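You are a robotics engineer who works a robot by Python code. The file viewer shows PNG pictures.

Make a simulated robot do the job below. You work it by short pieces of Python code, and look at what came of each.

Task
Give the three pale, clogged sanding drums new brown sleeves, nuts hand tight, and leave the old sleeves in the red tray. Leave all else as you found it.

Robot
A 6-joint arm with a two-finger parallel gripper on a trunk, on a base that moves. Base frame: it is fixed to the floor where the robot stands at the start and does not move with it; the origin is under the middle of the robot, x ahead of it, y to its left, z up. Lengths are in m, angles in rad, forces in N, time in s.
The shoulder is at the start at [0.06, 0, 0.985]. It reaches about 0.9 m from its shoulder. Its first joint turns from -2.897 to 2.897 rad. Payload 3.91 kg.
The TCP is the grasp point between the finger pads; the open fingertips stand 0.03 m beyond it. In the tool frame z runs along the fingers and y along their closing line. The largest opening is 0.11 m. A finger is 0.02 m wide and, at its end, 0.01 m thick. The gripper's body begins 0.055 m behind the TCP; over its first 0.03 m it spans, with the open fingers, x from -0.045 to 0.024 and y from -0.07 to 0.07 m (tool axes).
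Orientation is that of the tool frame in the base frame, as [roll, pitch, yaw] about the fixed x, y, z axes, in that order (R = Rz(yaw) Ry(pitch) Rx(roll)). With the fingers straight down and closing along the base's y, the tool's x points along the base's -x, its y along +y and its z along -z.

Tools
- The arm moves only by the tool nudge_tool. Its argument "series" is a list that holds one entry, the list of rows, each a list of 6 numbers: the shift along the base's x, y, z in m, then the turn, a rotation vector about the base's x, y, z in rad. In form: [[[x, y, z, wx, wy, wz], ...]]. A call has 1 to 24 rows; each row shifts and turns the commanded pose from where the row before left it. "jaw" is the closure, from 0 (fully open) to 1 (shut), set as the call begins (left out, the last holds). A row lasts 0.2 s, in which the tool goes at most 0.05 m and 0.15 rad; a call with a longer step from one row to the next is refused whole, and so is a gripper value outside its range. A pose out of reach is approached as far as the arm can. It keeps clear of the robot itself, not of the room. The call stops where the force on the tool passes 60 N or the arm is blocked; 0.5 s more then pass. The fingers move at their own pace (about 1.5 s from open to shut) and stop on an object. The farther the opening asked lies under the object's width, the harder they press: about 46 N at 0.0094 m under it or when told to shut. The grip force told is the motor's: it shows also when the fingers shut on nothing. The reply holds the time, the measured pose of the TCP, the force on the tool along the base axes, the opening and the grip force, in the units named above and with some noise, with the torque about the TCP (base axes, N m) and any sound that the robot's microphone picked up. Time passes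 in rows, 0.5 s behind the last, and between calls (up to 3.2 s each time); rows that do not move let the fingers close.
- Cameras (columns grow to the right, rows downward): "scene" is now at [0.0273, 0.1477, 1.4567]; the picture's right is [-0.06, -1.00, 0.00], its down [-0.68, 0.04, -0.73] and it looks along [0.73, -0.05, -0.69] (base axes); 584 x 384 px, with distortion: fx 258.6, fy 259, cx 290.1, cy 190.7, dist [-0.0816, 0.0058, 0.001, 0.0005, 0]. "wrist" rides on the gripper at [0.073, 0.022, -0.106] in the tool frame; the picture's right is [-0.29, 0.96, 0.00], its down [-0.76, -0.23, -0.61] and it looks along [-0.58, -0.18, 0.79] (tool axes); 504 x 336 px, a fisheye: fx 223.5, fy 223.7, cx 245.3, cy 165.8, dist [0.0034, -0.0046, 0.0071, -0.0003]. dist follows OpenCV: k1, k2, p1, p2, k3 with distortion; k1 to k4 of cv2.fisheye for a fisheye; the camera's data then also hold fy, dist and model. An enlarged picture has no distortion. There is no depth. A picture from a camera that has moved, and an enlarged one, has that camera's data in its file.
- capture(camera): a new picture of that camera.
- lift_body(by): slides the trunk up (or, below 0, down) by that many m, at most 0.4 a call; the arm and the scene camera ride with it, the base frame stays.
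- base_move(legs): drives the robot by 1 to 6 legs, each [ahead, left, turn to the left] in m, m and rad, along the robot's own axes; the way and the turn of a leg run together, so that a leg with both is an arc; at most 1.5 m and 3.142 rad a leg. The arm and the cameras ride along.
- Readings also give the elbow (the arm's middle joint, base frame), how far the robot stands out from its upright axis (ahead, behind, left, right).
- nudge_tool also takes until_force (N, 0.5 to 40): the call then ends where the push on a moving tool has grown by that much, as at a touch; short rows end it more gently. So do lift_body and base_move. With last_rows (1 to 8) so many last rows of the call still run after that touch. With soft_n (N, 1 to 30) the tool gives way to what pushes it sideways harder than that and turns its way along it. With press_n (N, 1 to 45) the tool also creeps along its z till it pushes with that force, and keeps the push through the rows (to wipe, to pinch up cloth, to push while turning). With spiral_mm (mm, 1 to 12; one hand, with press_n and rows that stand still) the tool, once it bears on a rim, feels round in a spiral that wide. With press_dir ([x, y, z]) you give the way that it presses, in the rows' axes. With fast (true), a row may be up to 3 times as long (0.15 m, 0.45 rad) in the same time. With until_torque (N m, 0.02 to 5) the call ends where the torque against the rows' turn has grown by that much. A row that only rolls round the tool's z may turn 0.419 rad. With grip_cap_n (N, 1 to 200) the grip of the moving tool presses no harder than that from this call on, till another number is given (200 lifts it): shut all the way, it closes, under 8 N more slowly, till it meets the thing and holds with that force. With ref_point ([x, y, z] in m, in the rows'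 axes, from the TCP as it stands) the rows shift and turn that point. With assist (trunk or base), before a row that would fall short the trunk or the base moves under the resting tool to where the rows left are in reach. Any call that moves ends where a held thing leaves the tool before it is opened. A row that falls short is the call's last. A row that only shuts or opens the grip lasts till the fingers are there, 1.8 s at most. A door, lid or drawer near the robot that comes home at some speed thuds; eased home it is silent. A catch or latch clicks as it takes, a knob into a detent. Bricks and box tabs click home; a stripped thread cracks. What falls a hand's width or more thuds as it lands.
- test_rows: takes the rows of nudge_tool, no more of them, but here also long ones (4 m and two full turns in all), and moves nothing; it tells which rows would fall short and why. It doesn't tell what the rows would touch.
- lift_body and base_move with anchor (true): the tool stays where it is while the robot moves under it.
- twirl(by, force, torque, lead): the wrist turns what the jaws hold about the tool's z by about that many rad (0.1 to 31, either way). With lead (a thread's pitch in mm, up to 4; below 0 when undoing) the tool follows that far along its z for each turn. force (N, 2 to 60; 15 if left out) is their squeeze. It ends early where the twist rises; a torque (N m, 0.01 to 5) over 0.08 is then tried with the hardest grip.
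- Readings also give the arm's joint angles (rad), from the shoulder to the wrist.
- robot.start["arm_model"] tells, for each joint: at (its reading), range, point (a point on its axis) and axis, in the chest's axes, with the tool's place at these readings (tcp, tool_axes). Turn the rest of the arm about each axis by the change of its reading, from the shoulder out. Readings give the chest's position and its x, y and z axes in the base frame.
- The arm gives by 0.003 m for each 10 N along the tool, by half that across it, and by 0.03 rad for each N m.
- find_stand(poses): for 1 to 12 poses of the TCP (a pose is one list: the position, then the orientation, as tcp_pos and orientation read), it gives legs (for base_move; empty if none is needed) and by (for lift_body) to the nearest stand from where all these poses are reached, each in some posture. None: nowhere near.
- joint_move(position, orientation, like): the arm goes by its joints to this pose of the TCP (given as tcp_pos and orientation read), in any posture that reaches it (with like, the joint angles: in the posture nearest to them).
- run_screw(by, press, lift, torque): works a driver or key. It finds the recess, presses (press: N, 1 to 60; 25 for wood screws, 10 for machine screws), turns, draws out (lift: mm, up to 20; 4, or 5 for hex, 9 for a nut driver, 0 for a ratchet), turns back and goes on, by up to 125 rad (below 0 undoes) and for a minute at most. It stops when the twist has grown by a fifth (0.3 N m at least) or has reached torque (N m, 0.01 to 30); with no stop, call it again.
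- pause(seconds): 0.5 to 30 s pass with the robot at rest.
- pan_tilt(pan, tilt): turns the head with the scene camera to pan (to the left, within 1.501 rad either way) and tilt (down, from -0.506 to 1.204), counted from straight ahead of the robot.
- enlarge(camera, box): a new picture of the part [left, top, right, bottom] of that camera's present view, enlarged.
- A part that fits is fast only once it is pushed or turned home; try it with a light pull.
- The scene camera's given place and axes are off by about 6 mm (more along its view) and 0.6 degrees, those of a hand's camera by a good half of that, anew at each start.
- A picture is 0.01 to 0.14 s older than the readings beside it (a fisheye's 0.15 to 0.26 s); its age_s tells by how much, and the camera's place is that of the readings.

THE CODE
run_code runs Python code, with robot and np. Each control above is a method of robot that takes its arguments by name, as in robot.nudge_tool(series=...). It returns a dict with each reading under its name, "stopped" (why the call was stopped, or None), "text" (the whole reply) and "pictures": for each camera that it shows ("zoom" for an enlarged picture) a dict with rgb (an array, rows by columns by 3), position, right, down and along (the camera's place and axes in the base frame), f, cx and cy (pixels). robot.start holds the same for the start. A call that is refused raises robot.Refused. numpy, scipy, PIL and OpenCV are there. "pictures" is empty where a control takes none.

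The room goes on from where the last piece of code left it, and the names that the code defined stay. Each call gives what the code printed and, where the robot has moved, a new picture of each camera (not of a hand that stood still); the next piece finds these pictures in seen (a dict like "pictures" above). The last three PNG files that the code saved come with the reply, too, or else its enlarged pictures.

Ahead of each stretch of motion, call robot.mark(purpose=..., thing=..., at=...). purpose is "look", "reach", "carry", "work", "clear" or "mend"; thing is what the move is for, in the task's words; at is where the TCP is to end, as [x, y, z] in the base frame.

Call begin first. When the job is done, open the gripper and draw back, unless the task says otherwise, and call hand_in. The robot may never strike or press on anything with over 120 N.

Request:
begin()

```text
The code runs in /workdir/runs/start0.
t: 0.0
tcp_pos: [0.3921, -0.1498, 1.054]
orientation: [-3.141, 0.0, 3.141]
wrist_force: [-0.2, -0.1, -0.4]
moment: [0.01, -0.02, -0.02]
opening: 0.1101
grasp_force: 0.1
joint angles: [0.424, 0.187, 0.0, 1.555, 0.0, 1.398, -0.424]
elbow: [0.0965, -0.016, 1.3472]
trunk travel left (down, up): [-0.425, 0.165]
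robot x, y, heading: [-0.0004, -0.0017, 0.001]
stands out: [0.443, 0.296, 0.296, 0.296]
chest position: [0.0005, -0.0005, 0.9847]
chest axes: [[1.0, 0.0, -0.0003], [0.0, 1.0, -0.0002], [0.0003, 0.0002, 1.0]]
head pan, tilt: [-0.063, 0.754]
at 0 s; pictures: scene, wrist
```

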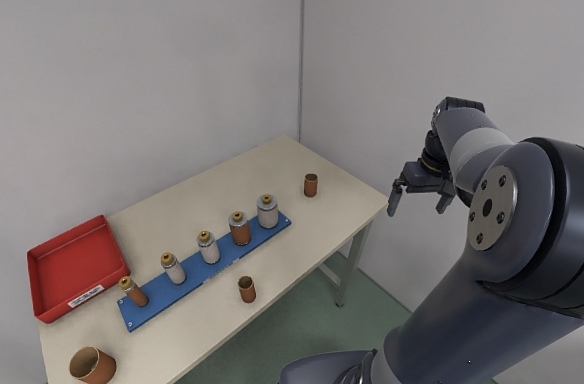

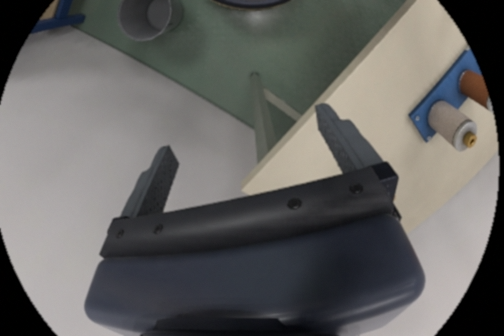

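```python
import json
s=robot.start
print({k:v for k,v in s.items() if k not in('pictures',)})
for k,v in s['pictures'].items():
    print(k,{a:b for a,b in v.items() if a!='rgb'})
from PIL import Image
def zoom(cam,box,name=None):
    r=robot.enlarge(camera=cam,box=box)
    p=r['pictures']['zoom']
    print({a:b for a,b in p.items() if a!='rgb'},p['rgb'].shape)
    if name: Image.fromarray(p['rgb']).save(name)
    return p
z1=zoom('scene',[100,170,320,340],'a.png')
z2=zoom('scene',[0,200,200,384],'b.png')
z3=zoom('scene',[200,140,360,320],'c.png')
```

```text
{'stopped': None, 'text': 't: 0.0\ntcp_pos: [0.3921, -0.1498, 1.054]\norientation: [-3.141, 0.0, 3.141]\nwrist_force: [-0.2, -0.1, -0.4]\nmoment: [0.01, -0.02, -0.02]\nopening: 0.1101\ngrasp_force: 0.1\njoint angles: [0.424, 0.187, 0.0, 1.555, 0.0, 1.398, -0.424]\nelbow: [0.0965, -0.016, 1.3472]\ntrunk travel left (down, up): [-0.425, 0.165]\nrobot x, y, heading: [-0.0004, -0.0017, 0.001]\nstands out: [0.443, 0.296, 0.296, 0.296]\nchest position: [0.0005, -0.0005, 0.9847]\nchest axes: [[1.0, 0.0, -0.0003], [0.0, 1.0, -0.0002], [0.0003, 0.0002, 1.0]]\nhead pan, tilt: [-0.063, 0.754]', 't': 0.0, 'tcp_pos': [0.3921, -0.1498, 1.054], 'orientation': [-3.141, 0.0, 3.141], 'wrist_force': [-0.2, -0.1, -0.4], 'moment': [0.01, -0.02, -0.02], 'opening': 0.1101, 'grasp_force': 0.1, 'joint angles': [0.424, 0.187, 0.0, 1.555, 0.0, 1.398, -0.424], 'elbow': [0.0965, -0.016, 1.3472], 'trunk travel left (down, up)': [-0.425, 0.165], 'robot x, y, heading': [-0.0004, -0.0017, 0.001], 'stands out': [0.443, 0.296, 0.296, 0.296], 'chest position': [0.0005, -0.0005, 0.9847], 'chest axes': [[1.0, 0.0, -0.0003], [0.0, 1.0, -0.0002], [0.0003, 0.0002, 1.0]], 'head pan, tilt': [-0.063, 0.754], 'arm_model': {'at': [0.42412, 0.18762, 0.0, 1.55579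, 0.0, 1.39836, -0.42412], 'range': [[-2.86234, 2.86234], [-1.46608, 2.05949], [0.0, 0.0], [0.03491, 2.6529], [-2.86234, 2.86234], [-2.00713, 2.00713], [-3.00197, 3.00197]], 'point': [[0.0597, -0.0002, -0.1655], [0.0597, -0.0002, 0.0002], [0.0782, -0.0086, 0.1075], [0.0946, -0.016, 0.3634], [0.1864, -0.0575, 0.3154], [0.3916, -0.1501, 0.2762], [0.3916, -0.1501, 0.2062]], 'axis': [[0.0003, 0.0002, -1.0], [0.4114, 0.9114, 0.0003], [0.0, 0.0, 0.0], [0.4114, 0.9114, 0.0003], [0.8979, -0.4053, -0.1716], [0.4114, 0.9114, 0.0002], [0.0002, 0.0002, -1.0]], 'slides': [False, False, False, False, False, False, False], 'tcp': [0.3916, -0.1501, 0.0712], 'tool_axes': [[-1.0, 0.0, -0.0002], [0.0, 1.0, 0.0002], [0.0002, 0.0002, -1.0]]}}
scene {'position': array([0.0273, 0.1477, 1.4567]), 'right': array([-6.220e-02, -9.981e-01,  2.000e-04]), 'down': array([-0.684 ,  0.0425, -0.7282]), 'along': array([ 0.7268, -0.0455, -0.6854]), 'f': 258.6, 'cx': 290.1, 'cy': 190.7, 'fy': 259.0, 'dist': array([-0.0816,  0.0058,  0.001 ,  0.0005,  0.    ]), 'model': 'radial', 'age_s': 0.101}
wrist {'position': array([ 0.3202, -0.1284,  1.1628]), 'right': array([2.891e-01, 9.573e-01, 4.000e-04]), 'down': array([ 0.7599, -0.2298,  0.608 ]), 'along': array([ 0.5822, -0.1754, -0.7939]), 'f': 223.5, 'cx': 245.3, 'cy': 165.8, 'fy': 223.7, 'dist': array([ 0.0034, -0.0046,  0.0071, -0.0003]), 'model': 'fisheye', 'age_s': 0.18}
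{'position': array([0.0273, 0.1477, 1.4567]), 'right': array([-6.220e-02, -9.981e-01,  2.000e-04]), 'down': array([-0.684 ,  0.0425, -0.7282]), 'along': array([ 0.7268, -0.0455, -0.6854]), 'f': 544.0, 'cx': 476.4, 'cy': 45.9, 'age_s': 0.101} (385, 584, 3)
{'position': array([0.0273, 0.1477, 1.4567]), 'right': array([-6.220e-02, -9.981e-01,  2.000e-04]), 'down': array([-0.684 ,  0.0425, -0.7282]), 'along': array([ 0.7268, -0.0455, -0.6854]), 'f': 444.3, 'cx': 619.0, 'cy': -16.1, 'age_s': 0.101} (385, 584, 3)
{'position': array([0.0273, 0.1477, 1.4567]), 'right': array([-6.220e-02, -9.981e-01,  2.000e-04]), 'down': array([-0.684 ,  0.0425, -0.7282]), 'along': array([ 0.7268, -0.0455, -0.6854]), 'f': 539.9, 'cx': 314.1, 'cy': 107.2, 'age_s': 0.101} (385, 584, 3)
at 0 s; pictures: a.png, b.png, c.png
```

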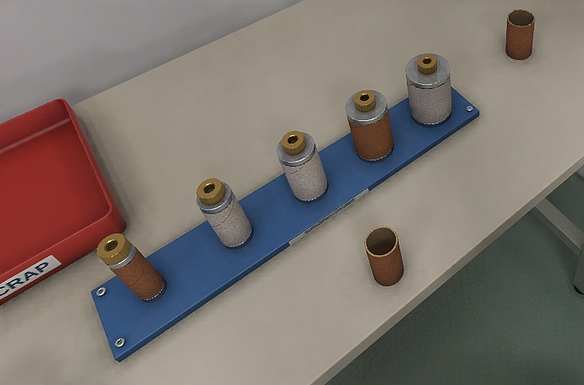

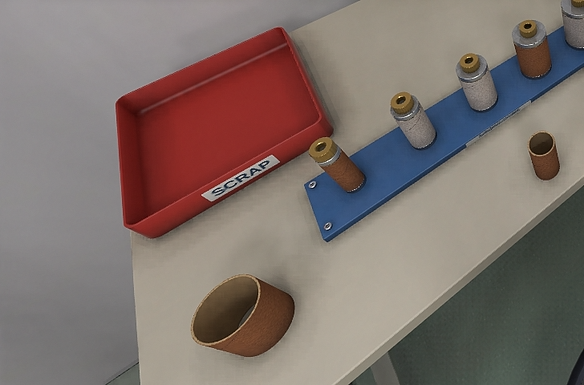

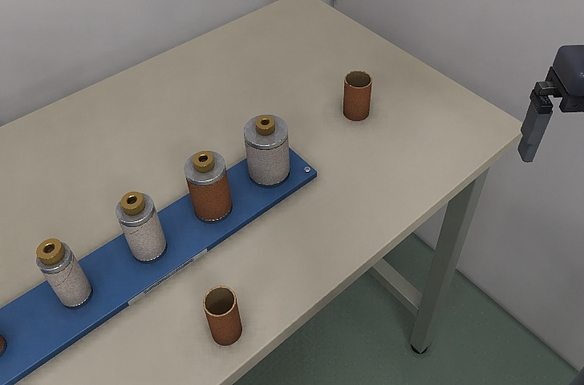

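```python
z4=zoom('scene',[190,245,260,295],'a.png')
z5=zoom('scene',[150,222,240,292],'b.png')
z6=zoom('scene',[215,185,305,250],'c.png')
```

```text
{'position': array([0.0273, 0.1477, 1.4567]), 'right': array([-6.220e-02, -9.981e-01,  2.000e-04]), 'down': array([-0.684 ,  0.0425, -0.7282]), 'along': array([ 0.7268, -0.0455, -0.6854]), 'f': 1901.4, 'cx': 780.7, 'cy': -400.5, 'age_s': 0.101} (385, 584, 3)
{'position': array([0.0273, 0.1477, 1.4567]), 'right': array([-6.220e-02, -9.981e-01,  2.000e-04]), 'down': array([-0.684 ,  0.0425, -0.7282]), 'along': array([ 0.7268, -0.0455, -0.6854]), 'f': 1353.7, 'cx': 804.7, 'cy': -164.4, 'age_s': 0.101} (385, 584, 3)
{'position': array([0.0273, 0.1477, 1.4567]), 'right': array([-6.220e-02, -9.981e-01,  2.000e-04]), 'down': array([-0.684 ,  0.0425, -0.7282]), 'along': array([ 0.7268, -0.0455, -0.6854]), 'f': 1519.4, 'cx': 471.0, 'cy': 33.7, 'age_s': 0.101} (385, 584, 3)
at 0 s; pictures: a.png, b.png, c.png
```

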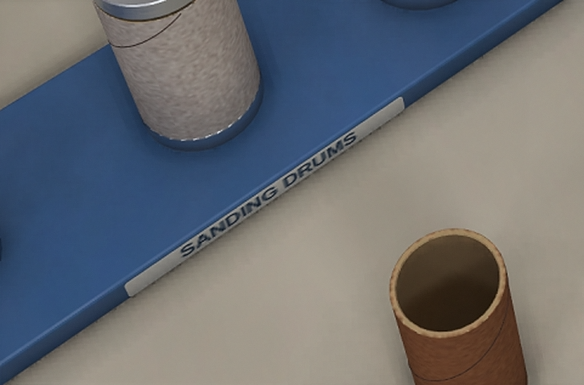

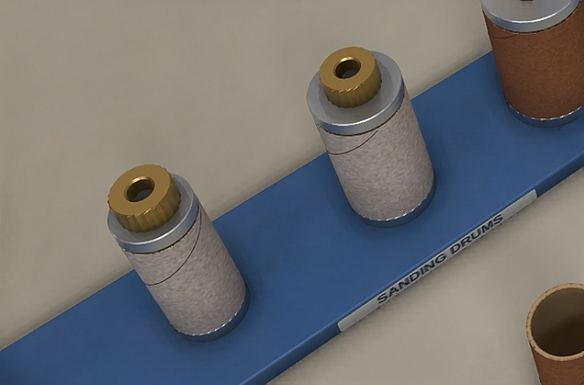

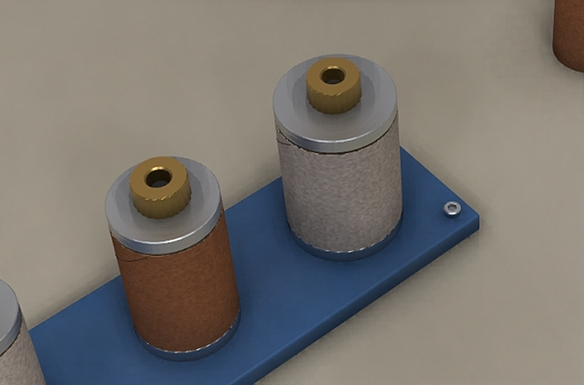

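```python
import cv2
def ray(p,u,v):
    m=p.get('model')
    f=p['f'];fy=p.get('fy',f)
    K=np.array([[f,0,p['cx']],[0,fy,p['cy']],[0,0,1.]])
    pt=np.array([[[u,v]]],float)
    if m=='radial':
        x,y=cv2.undistortPointsIter(pt,K,np.array(p['dist']),None,None,(3,100,1e-9))[0,0]
    elif m=='fisheye':
        xd=(u-p['cx'])/f; yd=(v-p['cy'])/fy; td=np.hypot(xd,yd); k=p['dist']; t=td
        for i in range(30):
            t=td/(1+k[0]*t**2+k[1]*t**4+k[2]*t**6+k[3]*t**8)
        d=np.sin(t)/max(td,1e-9)*(xd*np.array(p['right'])+yd*np.array(p['down']))+np.cos(t)*np.array(p['along'])
        return np.array(p['position']),d/np.linalg.norm(d)
    else:
        x=(u-p['cx'])/f;y=(v-p['cy'])/fy
    d=x*np.array(p['right'])+y*np.array(p['down'])+np.array(p['along'])
    return np.array(p['position']),d/np.linalg.norm(d)
def proj(p,X):
    X=np.atleast_2d(X)-np.array(p['position'])
    x=X@p['right'];y=X@p['down'];z=X@p['along']
    m=p.get('model');f=p['f'];fy=p.get('fy',f)
    if m=='fisheye':
        r=np.hypot(x,y);t=np.arctan2(r,z);k=p['dist']
        td=t*(1+k[0]*t**2+k[1]*t**4+k[2]*t**6+k[3]*t**8)
        a=x/r*td;b=y/r*td
    else:
        a=x/z;b=y/z
        if m=='radial':
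            k1,k2,p1,p2,k3=p['dist'];r2=a*a+b*b;c=1+k1*r2+k2*r2**2+k3*r2**3
            a,b=a*c+2*p1*a*b+p2*(r2+2*a*a),b*c+p1*(r2+2*b*b)+2*p2*a*b
    return np.stack([f*a+p['cx'],fy*b+p['cy']],-1)
def onz(p,u,v,z):
    o,d=ray(p,u,v);return o+d*(z-o[2])/d[2]
def tri(*rs):
    A=np.zeros((3,3));b=np.zeros(3)
    for o,d in rs:
        M=np.eye(3)-np.outer(d,d);A+=M;b+=M@o
    X=np.linalg.solve(A,b)
    return X,[float(np.linalg.norm(np.cross(X-o,d))) for o,d in rs]
np.set_printoptions(precision=4,suppress=True)
w1=zoom('wrist',[395,45,504,165],'a.png')
z7=zoom('scene',[247,188,287,230],'b.png')
z8=zoom('scene',[110,268,160,312],'c.png')
```

```text
{'position': array([ 0.3202, -0.1284,  1.1628]), 'right': array([0.2891, 0.9573, 0.0004]), 'down': array([ 0.7599, -0.2298,  0.608 ]), 'along': array([ 0.5822, -0.1754, -0.7939]), 'f': 235.5, 'cx': -1.1, 'cy': 504.8, 'age_s': 0.18} (504, 504, 3)
{'position': array([0.0273, 0.1477, 1.4567]), 'right': array([-0.0622, -0.9981,  0.0002]), 'down': array([-0.684 ,  0.0425, -0.7282]), 'along': array([ 0.7268, -0.0455, -0.6854]), 'f': 2366.6, 'cx': 503.9, 'cy': 24.4, 'age_s': 0.101} (385, 584, 3)
{'position': array([0.0273, 0.1477, 1.4567]), 'right': array([-0.0622, -0.9981,  0.0002]), 'down': array([-0.684 ,  0.0425, -0.7282]), 'along': array([ 0.7268, -0.0455, -0.6854]), 'f': 2015.7, 'cx': 1562.0, 'cy': -619.0, 'age_s': 0.101} (385, 584, 3)
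at 0 s; pictures: a.png, b.png, c.png
```

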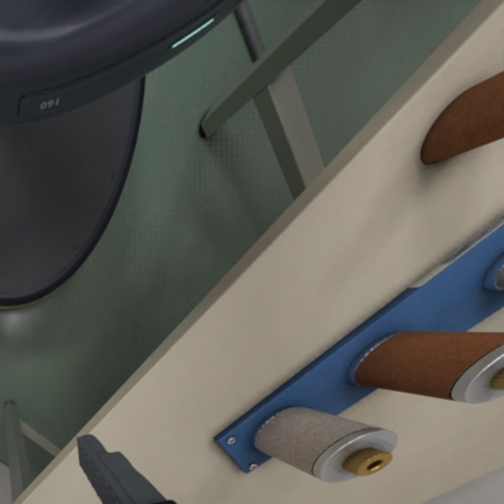

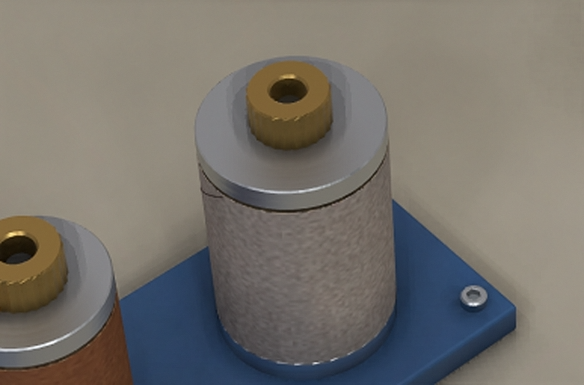

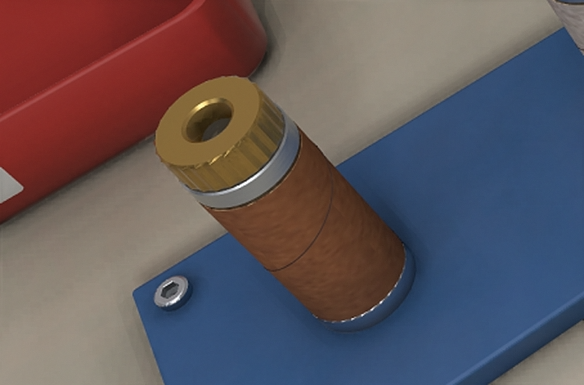

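```python
print('nut5',tri(ray(z7,288,88),ray(w1,375,464)))
print('screw',tri(ray(z7,473,296),ray(w1,231,440)))
print('corner',tri(ray(z7,516,308),ray(w1,214,437)))
S=robot.start['pictures']['scene'];W=robot.start['pictures']['wrist']
print('table corner',tri(ray(S,389,200),ray(W,243,191)))
Image.fromarray(W['rgb']).resize((1512,1008),Image.BICUBIC).save('a.png')
Image.fromarray(S['rgb']).resize((1752,1152),Image.BICUBIC).save('b.png')
```

```text
nut5 (array([0.5233, 0.1802, 0.9648]), [0.0015252450835868822, 0.0015252450835868763])
screw (array([0.5225, 0.1265, 0.8688]), [0.000805634708104802, 0.0008056347081047786])
corner (array([0.5196, 0.1122, 0.8612]), [0.0034498532098250823, 0.003449853209824976])
table corner (array([ 0.607 , -0.2197,  0.8491]), [0.0006695509500756065, 0.0006695509500758044])
at 0 s; pictures: a.png, b.png
```

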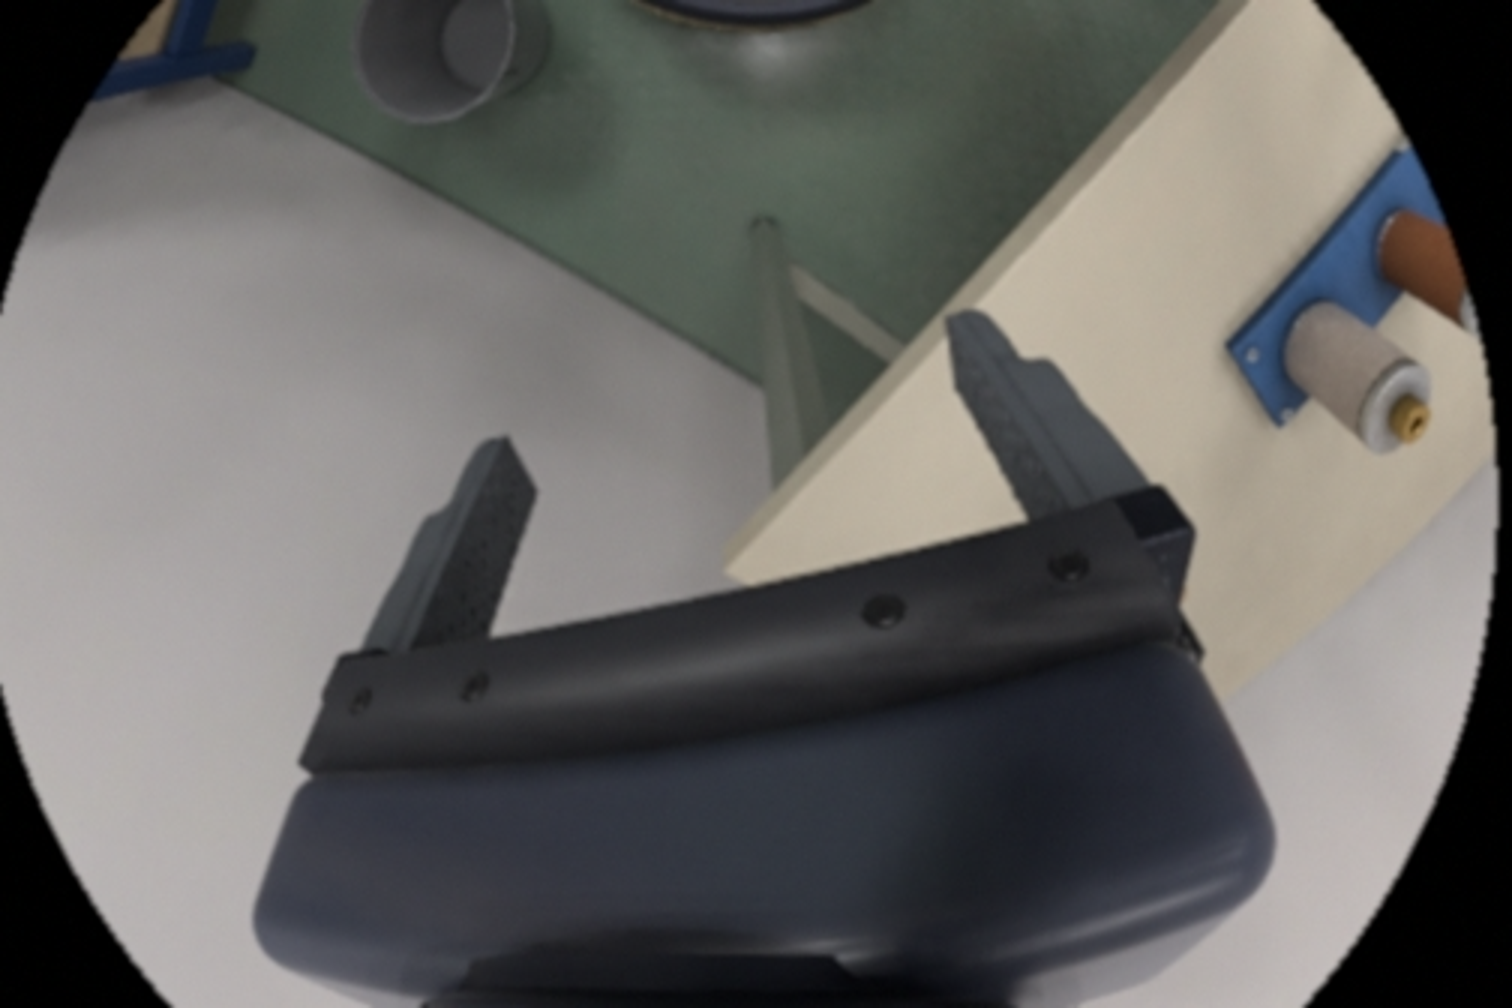

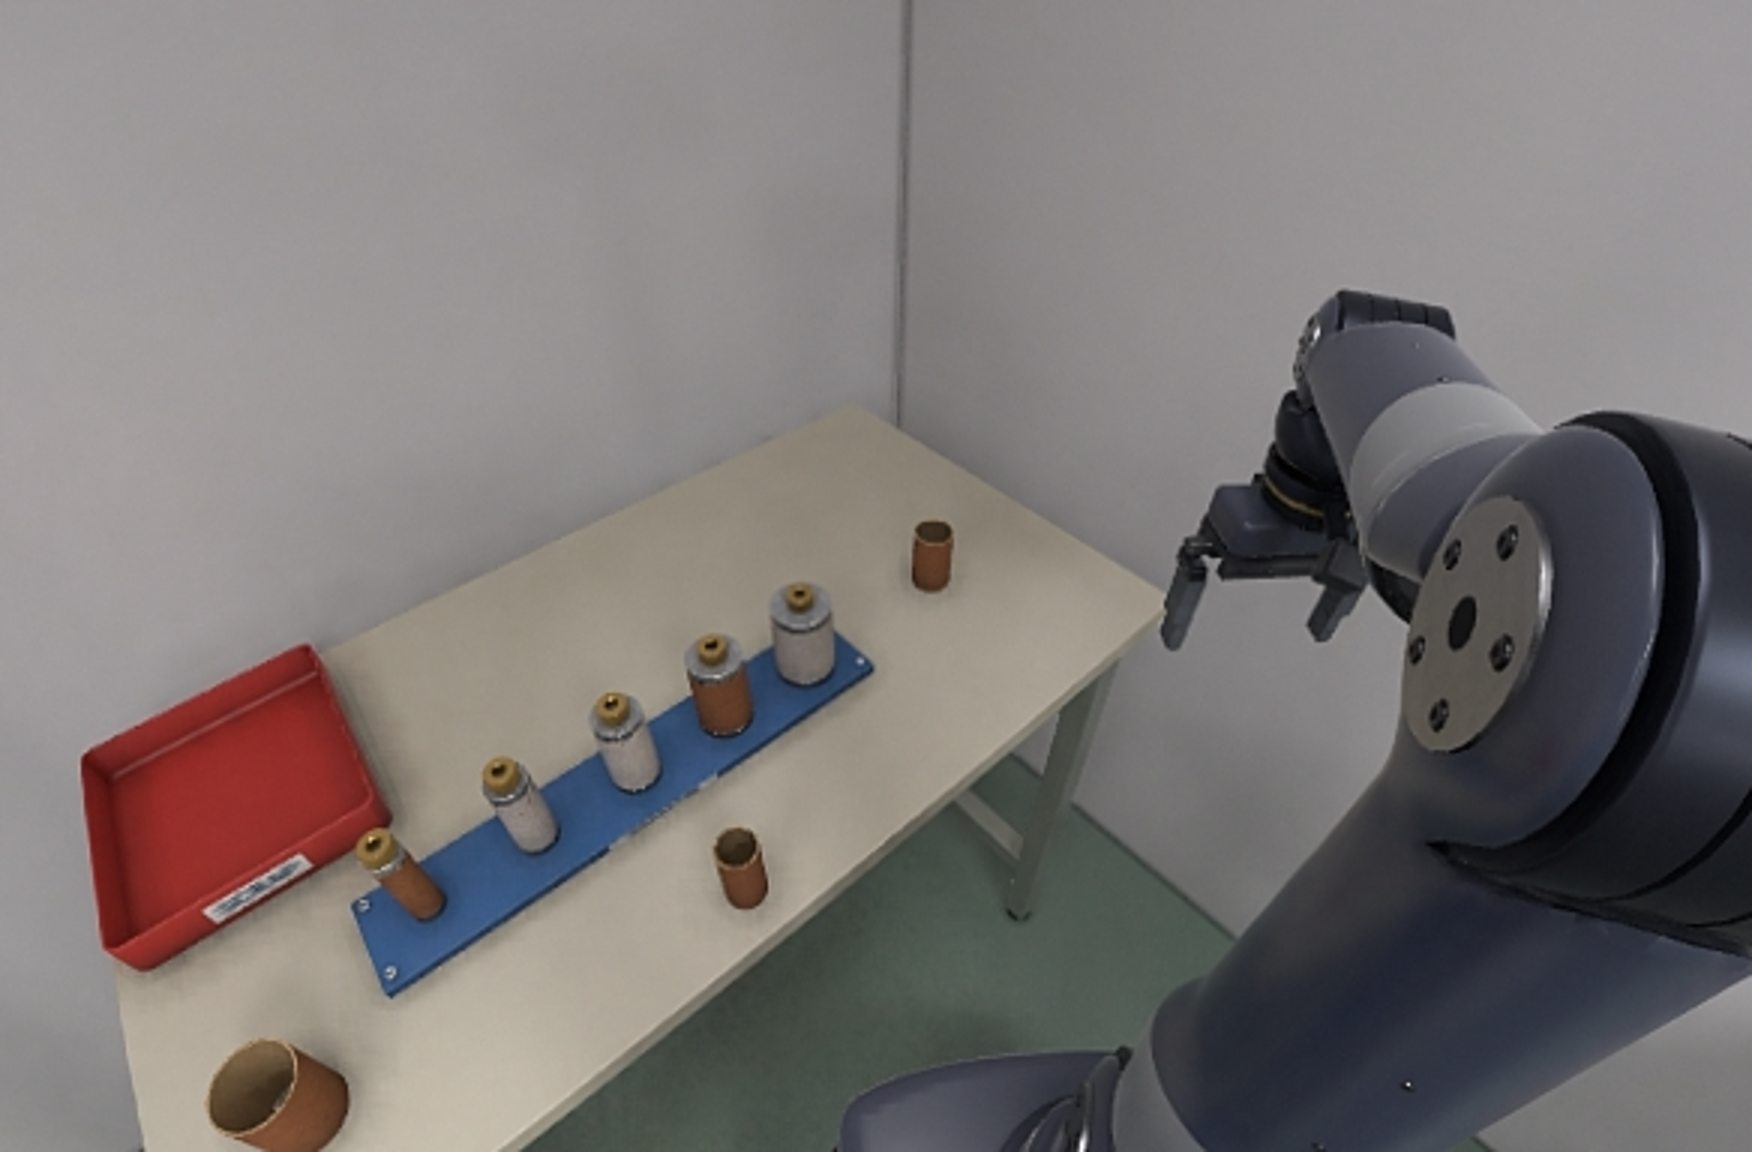

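```python
for n,(u,v) in dict(n1=(376,843),n2=(501,769),n3=(611,703),n4=(712,645),n5=(799,592)).items():
    print(n,onz(S,u/3-1/3,v/3-1/3,0.963))
for n,(u,v) in dict(tc=(1167,600),tb=(858,404),tf=(520,1150),tl=(143,1150),tl2=(118,975),tbk=(330,640),sA=(931,580),sB=(747,893),sC=(305,1110)).items():
    print(n,onz(S,u/3-1/3,v/3-1/3,0.85))
for n,(u,v) in dict(a=(310,645),b=(80,760),c=(108,955),d=(380,800)).items():
    print('tray',n,onz(S,u/3-1/3,v/3-1/3,0.885))
robot.mark(purpose='look',thing='sanding drums and sleeves',at=[0.392,-0.15,1.054])
r=robot.pan_tilt(pan=0.62,tilt=0.9)
print(r['text'])
```

```text
n1 [0.2975 0.4791 0.963 ]
n2 [0.3555 0.4043 0.963 ]
n3 [0.4134 0.3312 0.963 ]
n4 [0.4705 0.2554 0.963 ]
n5 [0.53   0.1818 0.963 ]
tc [ 0.6069 -0.2184  0.85  ]
tb [1.039  0.1044 0.85  ]
tf [0.1303 0.3745 0.85  ]
tl [0.1244 0.6457 0.85  ]
tl2 [0.2451 0.7338 0.85  ]
tbk [0.602  0.7023 0.85  ]
sA [0.6551 0.0408 0.85  ]
sB [0.3037 0.2303 0.85  ]
sC [0.1539 0.5341 0.85  ]
tray a [0.5629 0.6894 0.885 ]
tray b [0.4274 0.862  0.885 ]
tray c [0.2474 0.7177 0.885 ]
tray d [0.3802 0.5431 0.885 ]
t: 1.4
tcp_pos: [0.3921, -0.1498, 1.054]
orientation: [-3.141, 0.0, 3.141]
wrist_force: [0.0, 0.3, 0.1]
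moment: [-0.02, -0.02, 0.03]
opening: 0.1101
grasp_force: 0.0
joint angles: [0.424, 0.187, 0.0, 1.555, 0.0, 1.398, -0.424]
elbow: [0.0965, -0.016, 1.3472]
trunk travel left (down, up): [-0.425, 0.165]
robot x, y, heading: [-0.0004, -0.0017, 0.001]
stands out: [0.443, 0.296, 0.296, 0.296]
chest position: [0.0005, -0.0005, 0.9847]
chest axes: [[1.0, 0.0, -0.0003], [0.0, 1.0, -0.0002], [0.0003, 0.0002, 1.0]]
head pan, tilt: [0.62, 0.899]
at 1 s; pictures: scene, wrist
```

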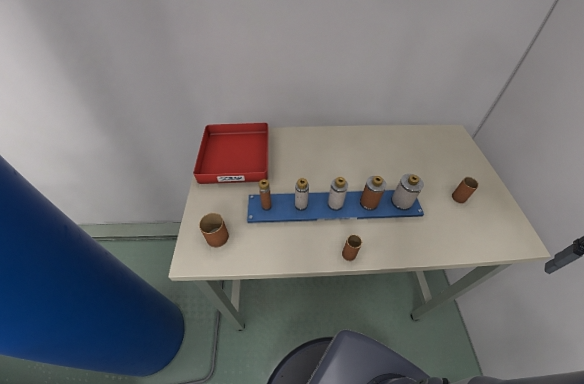

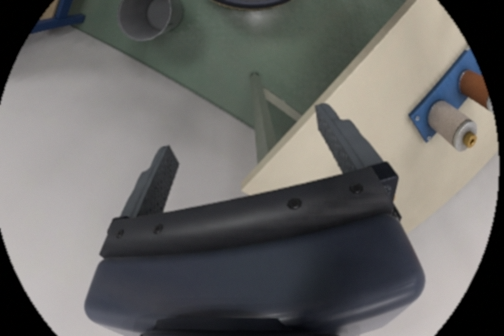

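```python
S2=seen['scene']
print({a:b for a,b in S2.items() if a!='rgb'})
Z={}
def zz(name,box,cam='scene'):
    r=robot.enlarge(camera=cam,box=box);p=r['pictures']['zoom'];Z[name]=p;return p
zz('d1',[240,172,290,218]);zz('d2',[278,172,328,218]);zz('d3',[314,170,364,216]);zz('d4',[350,170,400,216]);zz('d5',[385,168,435,214])
zz('sA',[440,167,490,213]);zz('sB',[328,226,378,272]);zz('sC',[190,207,240,253])
def mont(names,fn,cols=2,scale=1):
    ims=[Z[n]['rgb'] for n in names]
    h=max(i.shape[0] for i in ims);w=max(i.shape[1] for i in ims)
    rows=(len(ims)+cols-1)//cols
    M=np.zeros((rows*h,cols*w,3),np.uint8)
    for k,i in enumerate(ims):
        M[(k//cols)*h:(k//cols)*h+i.shape[0],(k%cols)*w:(k%cols)*w+i.shape[1]]=i
    im=Image.fromarray(M)
    if scale!=1: im=im.resize((int(im.width*scale),int(im.height*scale)),Image.BICUBIC)
    im.save(fn)
mont(['d2','d3','d5','d4'],'a.png');mont(['sA','sB','sC','d1'],'b.png')
for n in Z: print(n,Z[n]['f'],Z[n]['rgb'].shape)
```

```text
{'position': array([0.005 , 0.1991, 1.4447]), 'right': array([ 0.5802, -0.8144,  0.    ]), 'down': array([-0.6379, -0.4545, -0.6217]), 'along': array([ 0.5063,  0.3607, -0.7833]), 'f': 258.6, 'cx': 290.1, 'cy': 190.7, 'fy': 259.0, 'dist': array([-0.0816,  0.0058,  0.001 ,  0.0005,  0.    ]), 'model': 'radial', 'age_s': 0.112}
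d1 2163.0 (385, 584, 3)
d2 2163.0 (385, 584, 3)
d3 2153.8 (385, 584, 3)
d4 2131.0 (385, 584, 3)
d5 2113.1 (385, 584, 3)
sA 2056.9 (385, 584, 3)
sB 2113.1 (385, 584, 3)
sC 2122.0 (385, 584, 3)
at 1 s; pictures: a.png, b.png
```

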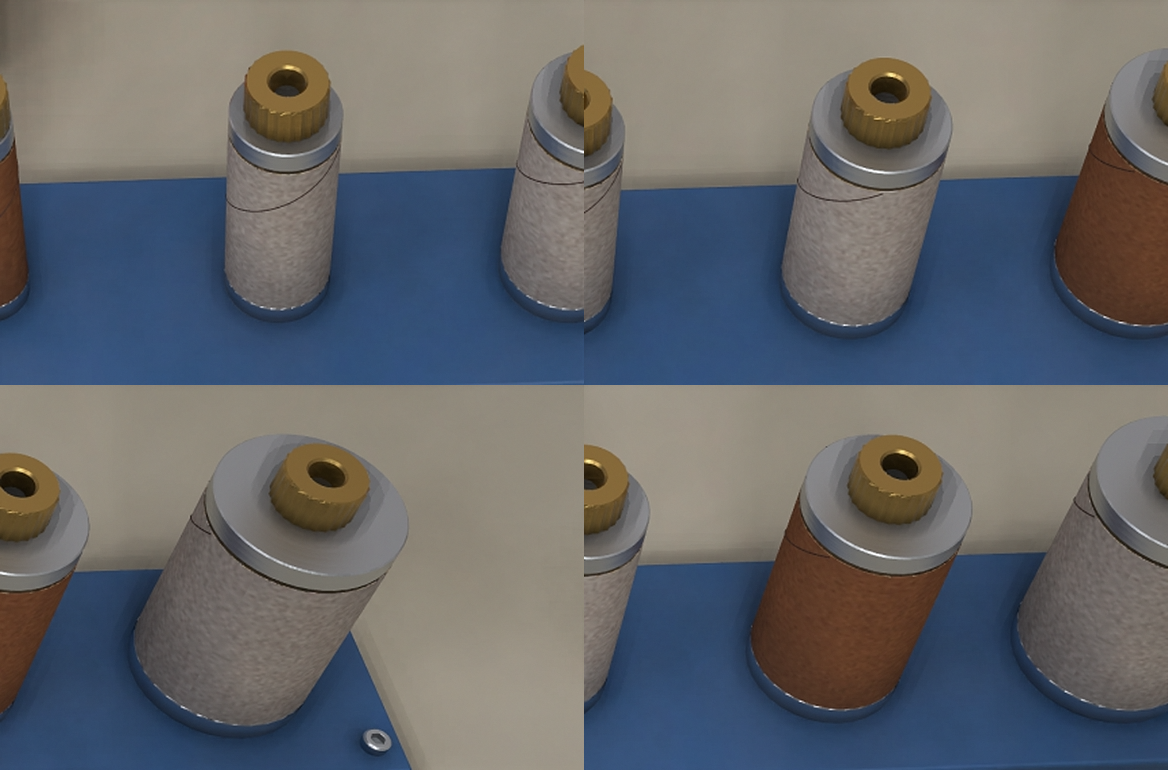

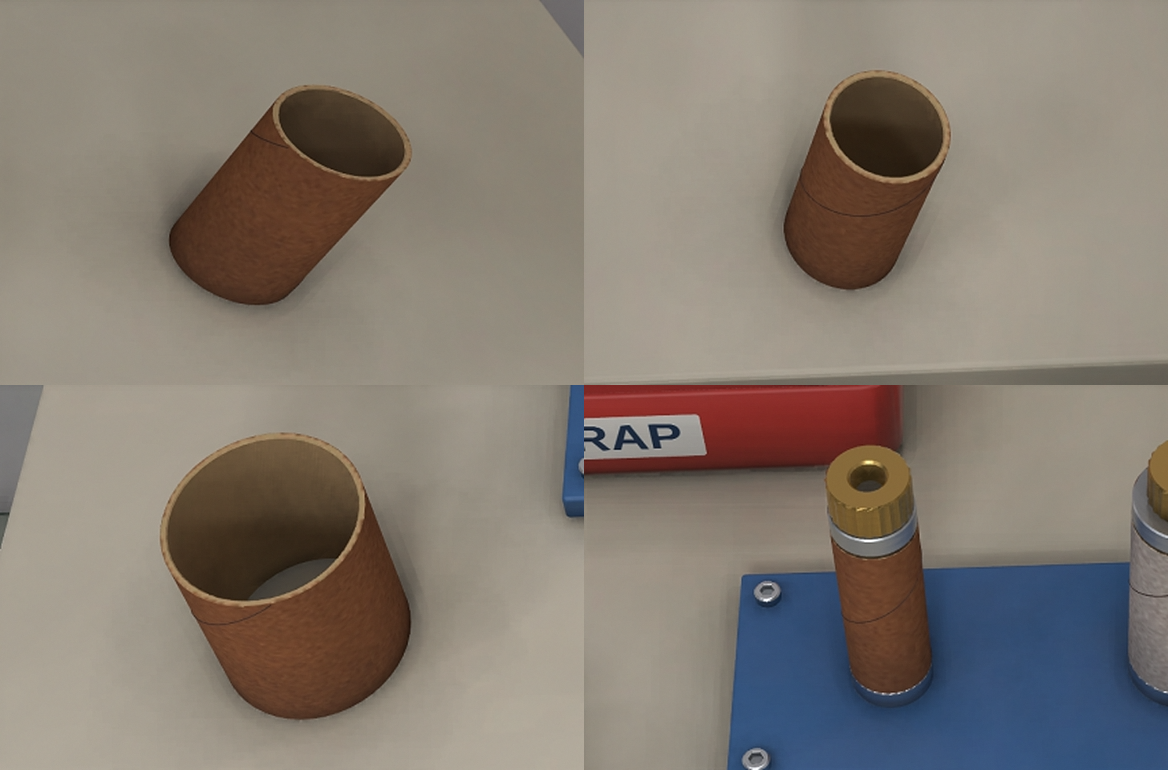

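```python
from scipy.optimize import least_squares
def fitc(p,pts,z):
    P=np.array([onz(p,u,v,z)[:2] for u,v in pts])
    def f(a): return np.hypot(*(P-a[:2]).T)-a[2]
    s=least_squares(f,[*P.mean(0),0.02]);return s.x,np.abs(s.fun).max()
def circ(x,y,z,r,n=90):
    t=np.linspace(0,2*np.pi,n);return np.stack([x+r*np.cos(t),y+r*np.sin(t),z+0*t],-1)
def draw(p,cs,scale=2,col=(0,255,0)):
    im=cv2.resize(p['rgb'],None,fx=scale,fy=scale,interpolation=cv2.INTER_CUBIC)
    for c in cs:
        q=(proj(p,circ(*c))+0.5)*scale-0.5
        for a in q[::2]:
            cv2.circle(im,(int(round(a[0]*16)),int(round(a[1]*16))),12,col,-1,cv2.LINE_AA,4)
    return im
def sleevefit(p,top,bot,zt=0.85):
    def f(a):
        x,y,r,h=a
        return [np.hypot(*(onz(p,u,v,zt+h)[:2]-[x,y]))-r for u,v in top]+[np.hypot(*(onz(p,u,v,zt)[:2]-[x,y]))-r for u,v in bot]
    c=onz(p,*np.mean(top,0),zt+0.06)
    s=least_squares(f,[c[0],c[1],0.02,0.06]);return s.x,np.abs(s.fun).max()
print('sA',sleevefit(Z['sA'],[(273,108),(310,85),(365,97),(411,150),(375,180),(320,168),(290,144)],[(169,240),(190,277),(255,304),(220,296),(280,299)]))
print('sB',sleevefit(Z['sB'],[(823-584,118),(877-584,70),(950-584,135),(898-584,183),(850-584,168),(925-584,86)],[(784-584,230),(805-584,272),(850-584,289),(885-584,277)]))
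print('sC',sleevefit(Z['sC'],[(161,535-385),(280,433-385),(366,500-385),(245,606-385),(200,466-385),(335,570-385),(185,588-385)],[(411,620-385),(380,685-385),(300,719-385),(250,705-385)]))
for n,pts in dict(d2=[(245,85),(287,50),(330,84),(287,115)],d3=[(847-584,88),(886-584,57),(931-584,92),(890-584,121)],d5=[(280,468-385),(318,443-385),(370,481-385),(330,506-385)],d4=[(855-584,462-385),(895-584,435-385),(942-584,470-385),(903-584,498-385)],d1=[(826-584,482-385),(868-584,445-385),(911-584,478-385),(868-584,511-385)]).items():
    print(n,'nut',fitc(Z[n],pts,0.963))
for n,pts in dict(d2=[(228,113),(343,115),(286,157),(250,146)],d3=[(812-584,117),(952-584,127),(885-584,175),(850-584,70)],d5=[(211,485-385),(283,434-385),(408,525-385),(335,577-385),(260,552-385)],d4=[(805-584,487-385),(972-584,510-385),(900-584,560-385),(860-584,436-385)]).items():
    print(n,'washer',fitc(Z[n],pts,0.949))
```

```text
sA (array([0.6596, 0.0487, 0.021 , 0.0697]), np.float64(0.000463508783294226))
sB (array([0.3107, 0.2378, 0.0173, 0.0697]), np.float64(0.0002099785053681219))
sC (array([0.1561, 0.5369, 0.0289, 0.0692]), np.float64(0.0005732106278305352))
d2 nut (array([0.3566, 0.4123, 0.0125]), np.float64(1.0790020669105421e-05))
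d3 nut (array([0.4145, 0.3379, 0.0124]), np.float64(7.808156647122651e-05))
d5 nut (array([0.5296, 0.1892, 0.0129]), np.float64(0.00013798743741904977))
d4 nut (array([0.4717, 0.2638, 0.0126]), np.float64(0.00011654212307692612))
d1 nut (array([0.2988, 0.4864, 0.0125]), np.float64(0.00011334325359575043))
d2 washer (array([0.3568, 0.4124, 0.0171]), np.float64(0.00012293826411554146))
d3 washer (array([0.4142, 0.3377, 0.021 ]), np.float64(0.00018116161123594987))
d5 washer (array([0.5304, 0.1889, 0.0288]), np.float64(0.00046160831593983556))
d4 washer (array([0.4721, 0.2633, 0.0248]), np.float64(3.6830702065272086e-05))
at 1 s; pictures: none, as the robot has not moved
```

```python
zz('base',[180,255,480,384]);mont(['base'],'a.png',1,2)
for n,(u,v) in dict(fl=(169,277),fr=(549,258),br=(462,125)).items(): print(n,onz(S2,u,v,0.85))
for n,(u,v) in dict(fl=(194,175),fr=(269,173),br=(268,123),bl=(206,125)).items(): print('tray',n,onz(S2,u,v,0.885))
print('chest',onz(S2,345,331,0.82),onz(S2,345,331,0.75),onz(S2,345,331,0.65),onz(S2,385,342,0.75))
print('legs',onz(S2,241,329,0),onz(S2,415,319,0),'tank',onz(S2,183,320,0.1),onz(S2,150,375,0.1))
dn=[np.pi,0,np.pi]
poses=[[0.6596,0.0487,0.93]+dn,[0.3107,0.2378,0.93]+dn,[0.156,0.537,0.93]+dn,[0.39,0.63,0.93]+dn,[0.33,0.70,0.93]+dn,[0.33,0.70,1.06]+dn,[0.6596,0.0487,1.06]+dn]
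print(robot.find_stand(poses=poses))
```

```text
fl [0.01   0.5558 0.85  ]
fr [ 0.6025 -0.2151  0.85  ]
br [1.0428 0.1182 0.85  ]
tray fl [0.2508 0.7213 0.885 ]
tray fr [0.3847 0.5454 0.885 ]
tray br [0.5689 0.6963 0.885 ]
tray bl [0.4353 0.8699 0.885 ]
chest [0.1587 0.1605 0.82  ] [0.1759 0.1562 0.75  ] [0.2006 0.15   0.65  ] [0.2087 0.0638 0.75  ]
legs [0.061  0.5469 0.    ] [ 0.6194 -0.1708  0.    ] tank [-0.0834  0.7779  0.1   ] [-0.3359  0.7209  0.1   ]
{'stopped': None, 'text': 'legs: [[0.075, 0.075, 0.0], [0.0, 0.0, 0.524]]\nby: 0.1', 'legs': [[0.075, 0.075, 0.0], [0.0, 0.0, 0.524]], 'by': 0.1, 'pictures': {}}
at 1 s; pictures: scene, wrist, a.png
```

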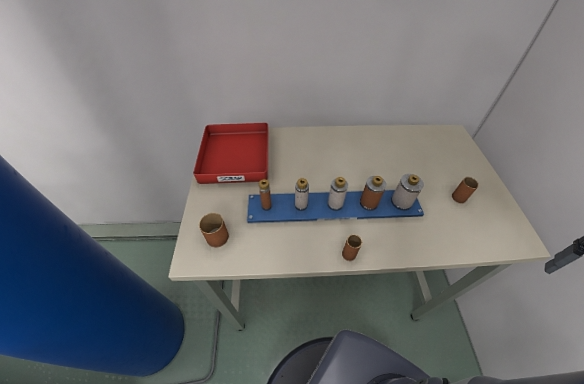

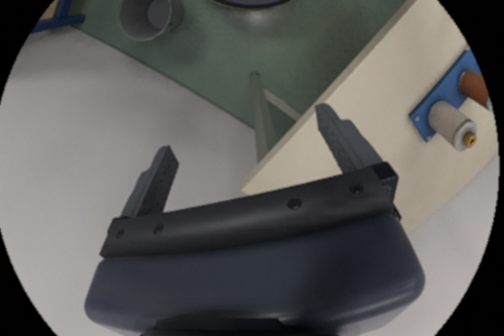

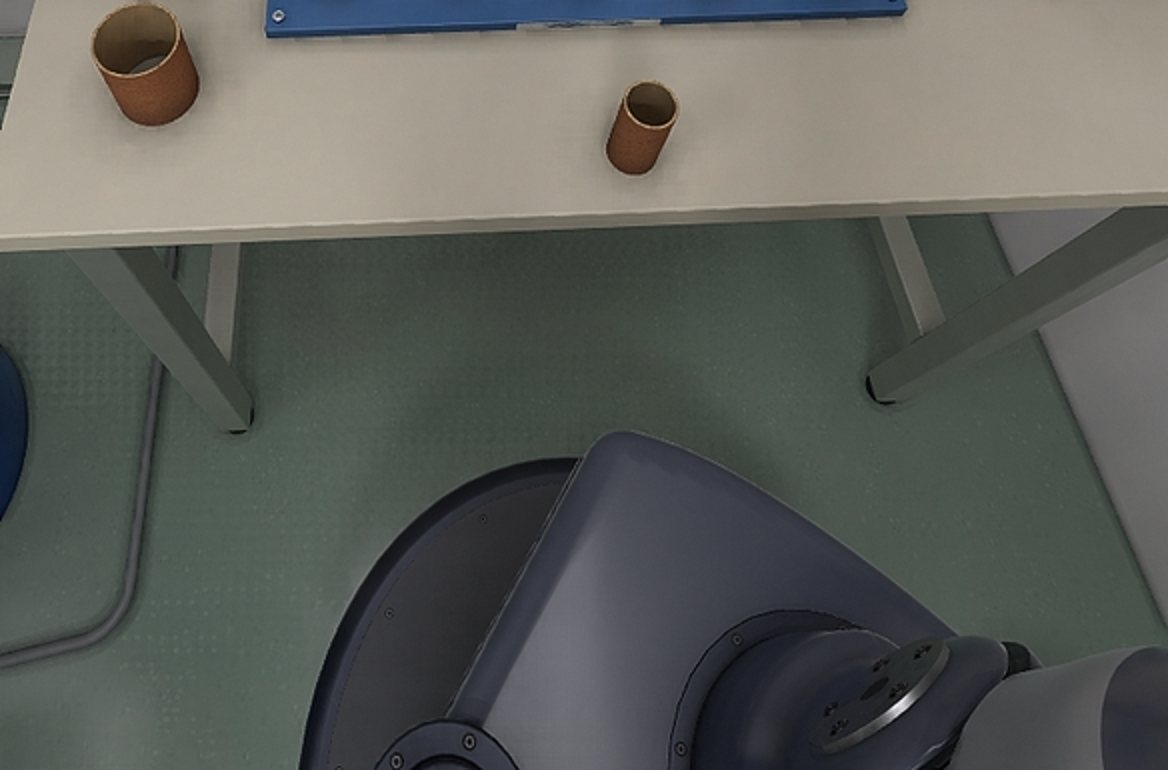

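```python
robot.mark(purpose='reach',thing='the sanding drums on the table',at=[0.40,0.22,1.054])
r=robot.base_move(legs=[[0.033,0.096,0.655]])
print(r['text'])
r=robot.pan_tilt(pan=-0.1,tilt=0.9)
print(r['text'])
```

```text
t: 3.7
tcp_pos: [0.4016, 0.2209, 1.0556]
orientation: [3.141, -0.001, -2.482]
wrist_force: [-0.4, 0.4, -1.1]
moment: [-0.01, -0.02, 0.04]
opening: 0.1101
grasp_force: 0.0
joint angles: [0.424, 0.187, 0.0, 1.555, 0.0, 1.398, -0.424]
elbow: [0.0866, 0.1439, 1.3476]
trunk travel left (down, up): [-0.425, 0.165]
robot x, y, heading: [-0.0023, 0.1019, 0.658]
stands out: [0.443, 0.296, 0.296, 0.296]
chest position: [-0.0002, 0.1003, 0.9852]
chest axes: [[0.7902, 0.6128, -0.0003], [-0.6128, 0.7902, -0.0001], [0.0002, 0.0003, 1.0]]
head pan, tilt: [0.62, 0.899]
t: 5.2
tcp_pos: [0.4017, 0.2207, 1.0556]
orientation: [3.141, -0.001, -2.482]
wrist_force: [-0.2, 0.1, 0.2]
moment: [-0.01, 0.0, 0.01]
opening: 0.1101
grasp_force: 0.0
joint angles: [0.424, 0.187, 0.0, 1.555, 0.0, 1.398, -0.424]
elbow: [0.0866, 0.1439, 1.3476]
trunk travel left (down, up): [-0.425, 0.165]
robot x, y, heading: [-0.0023, 0.1018, 0.658]
stands out: [0.443, 0.296, 0.296, 0.296]
chest position: [-0.0002, 0.1003, 0.9852]
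chest axes: [[0.7907, 0.6122, -0.0003], [-0.6122, 0.7907, -0.0002], [0.0001, 0.0003, 1.0]]
head pan, tilt: [-0.099, 0.899]
at 5 s; pictures: scene, wrist
```

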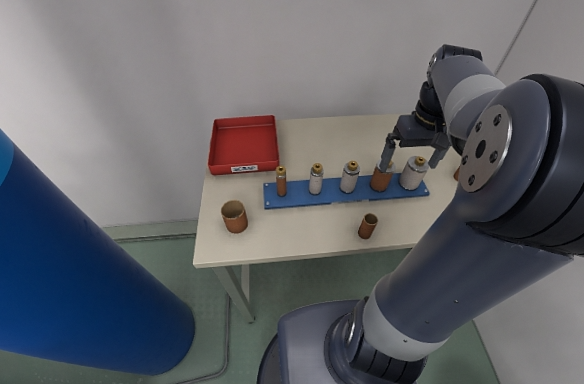

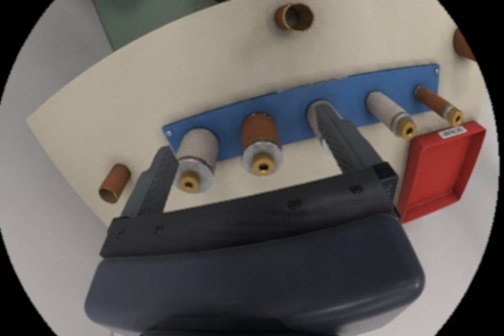

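```python
S3=seen['scene'];W3=seen['wrist']
def zat(name,cam,X,half):
    p=robot.capture(camera=cam)['pictures'][cam]
    u,v=proj(p,X)[0]
    H,Wd=p['rgb'].shape[:2]
    b=[int(round(max(0,u-half))),int(round(max(0,v-half))),int(round(min(Wd,u+half))),int(round(min(H,v+half)))]
    return zz(name,b,cam)
D={1:np.array([0.2988,0.4864]),2:np.array([0.3566,0.4123]),3:np.array([0.4145,0.3379]),4:np.array([0.4717,0.2638]),5:np.array([0.5296,0.1892])}
for k in (1,2,4,5): zat('w3_%d'%k,'wrist',[*D[k],0.93],42)
for k in (1,2,3,5): zat('s3_%d'%k,'scene',[*D[k],0.92],24)
mont(['w3_1','w3_2','w3_4','w3_5'],'a.png');mont(['s3_1','s3_2','s3_3','s3_5'],'b.png')
for n in Z:
    if n[:3] in('w3_','s3_'): print(n,Z[n]['rgb'].shape,Z[n]['f'],Z[n]['along'])
```

```text
w3_1 (504, 504, 3) 244.0 [ 0.5682  0.2154 -0.7942]
w3_2 (504, 504, 3) 704.5 [ 0.5682  0.2154 -0.7942]
w3_4 (504, 504, 3) 1291.4 [ 0.5682  0.2154 -0.7942]
w3_5 (504, 504, 3) 1221.0 [ 0.5682  0.2154 -0.7942]
s3_1 (385, 584, 3) 2073.8 [ 0.5268  0.3303 -0.7832]
s3_2 (385, 584, 3) 2069.6 [ 0.5268  0.3303 -0.7832]
s3_3 (385, 584, 3) 2056.9 [ 0.5268  0.3303 -0.7832]
s3_5 (385, 584, 3) 2015.7 [ 0.5268  0.3303 -0.7832]
at 5 s; pictures: a.png, b.png
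```

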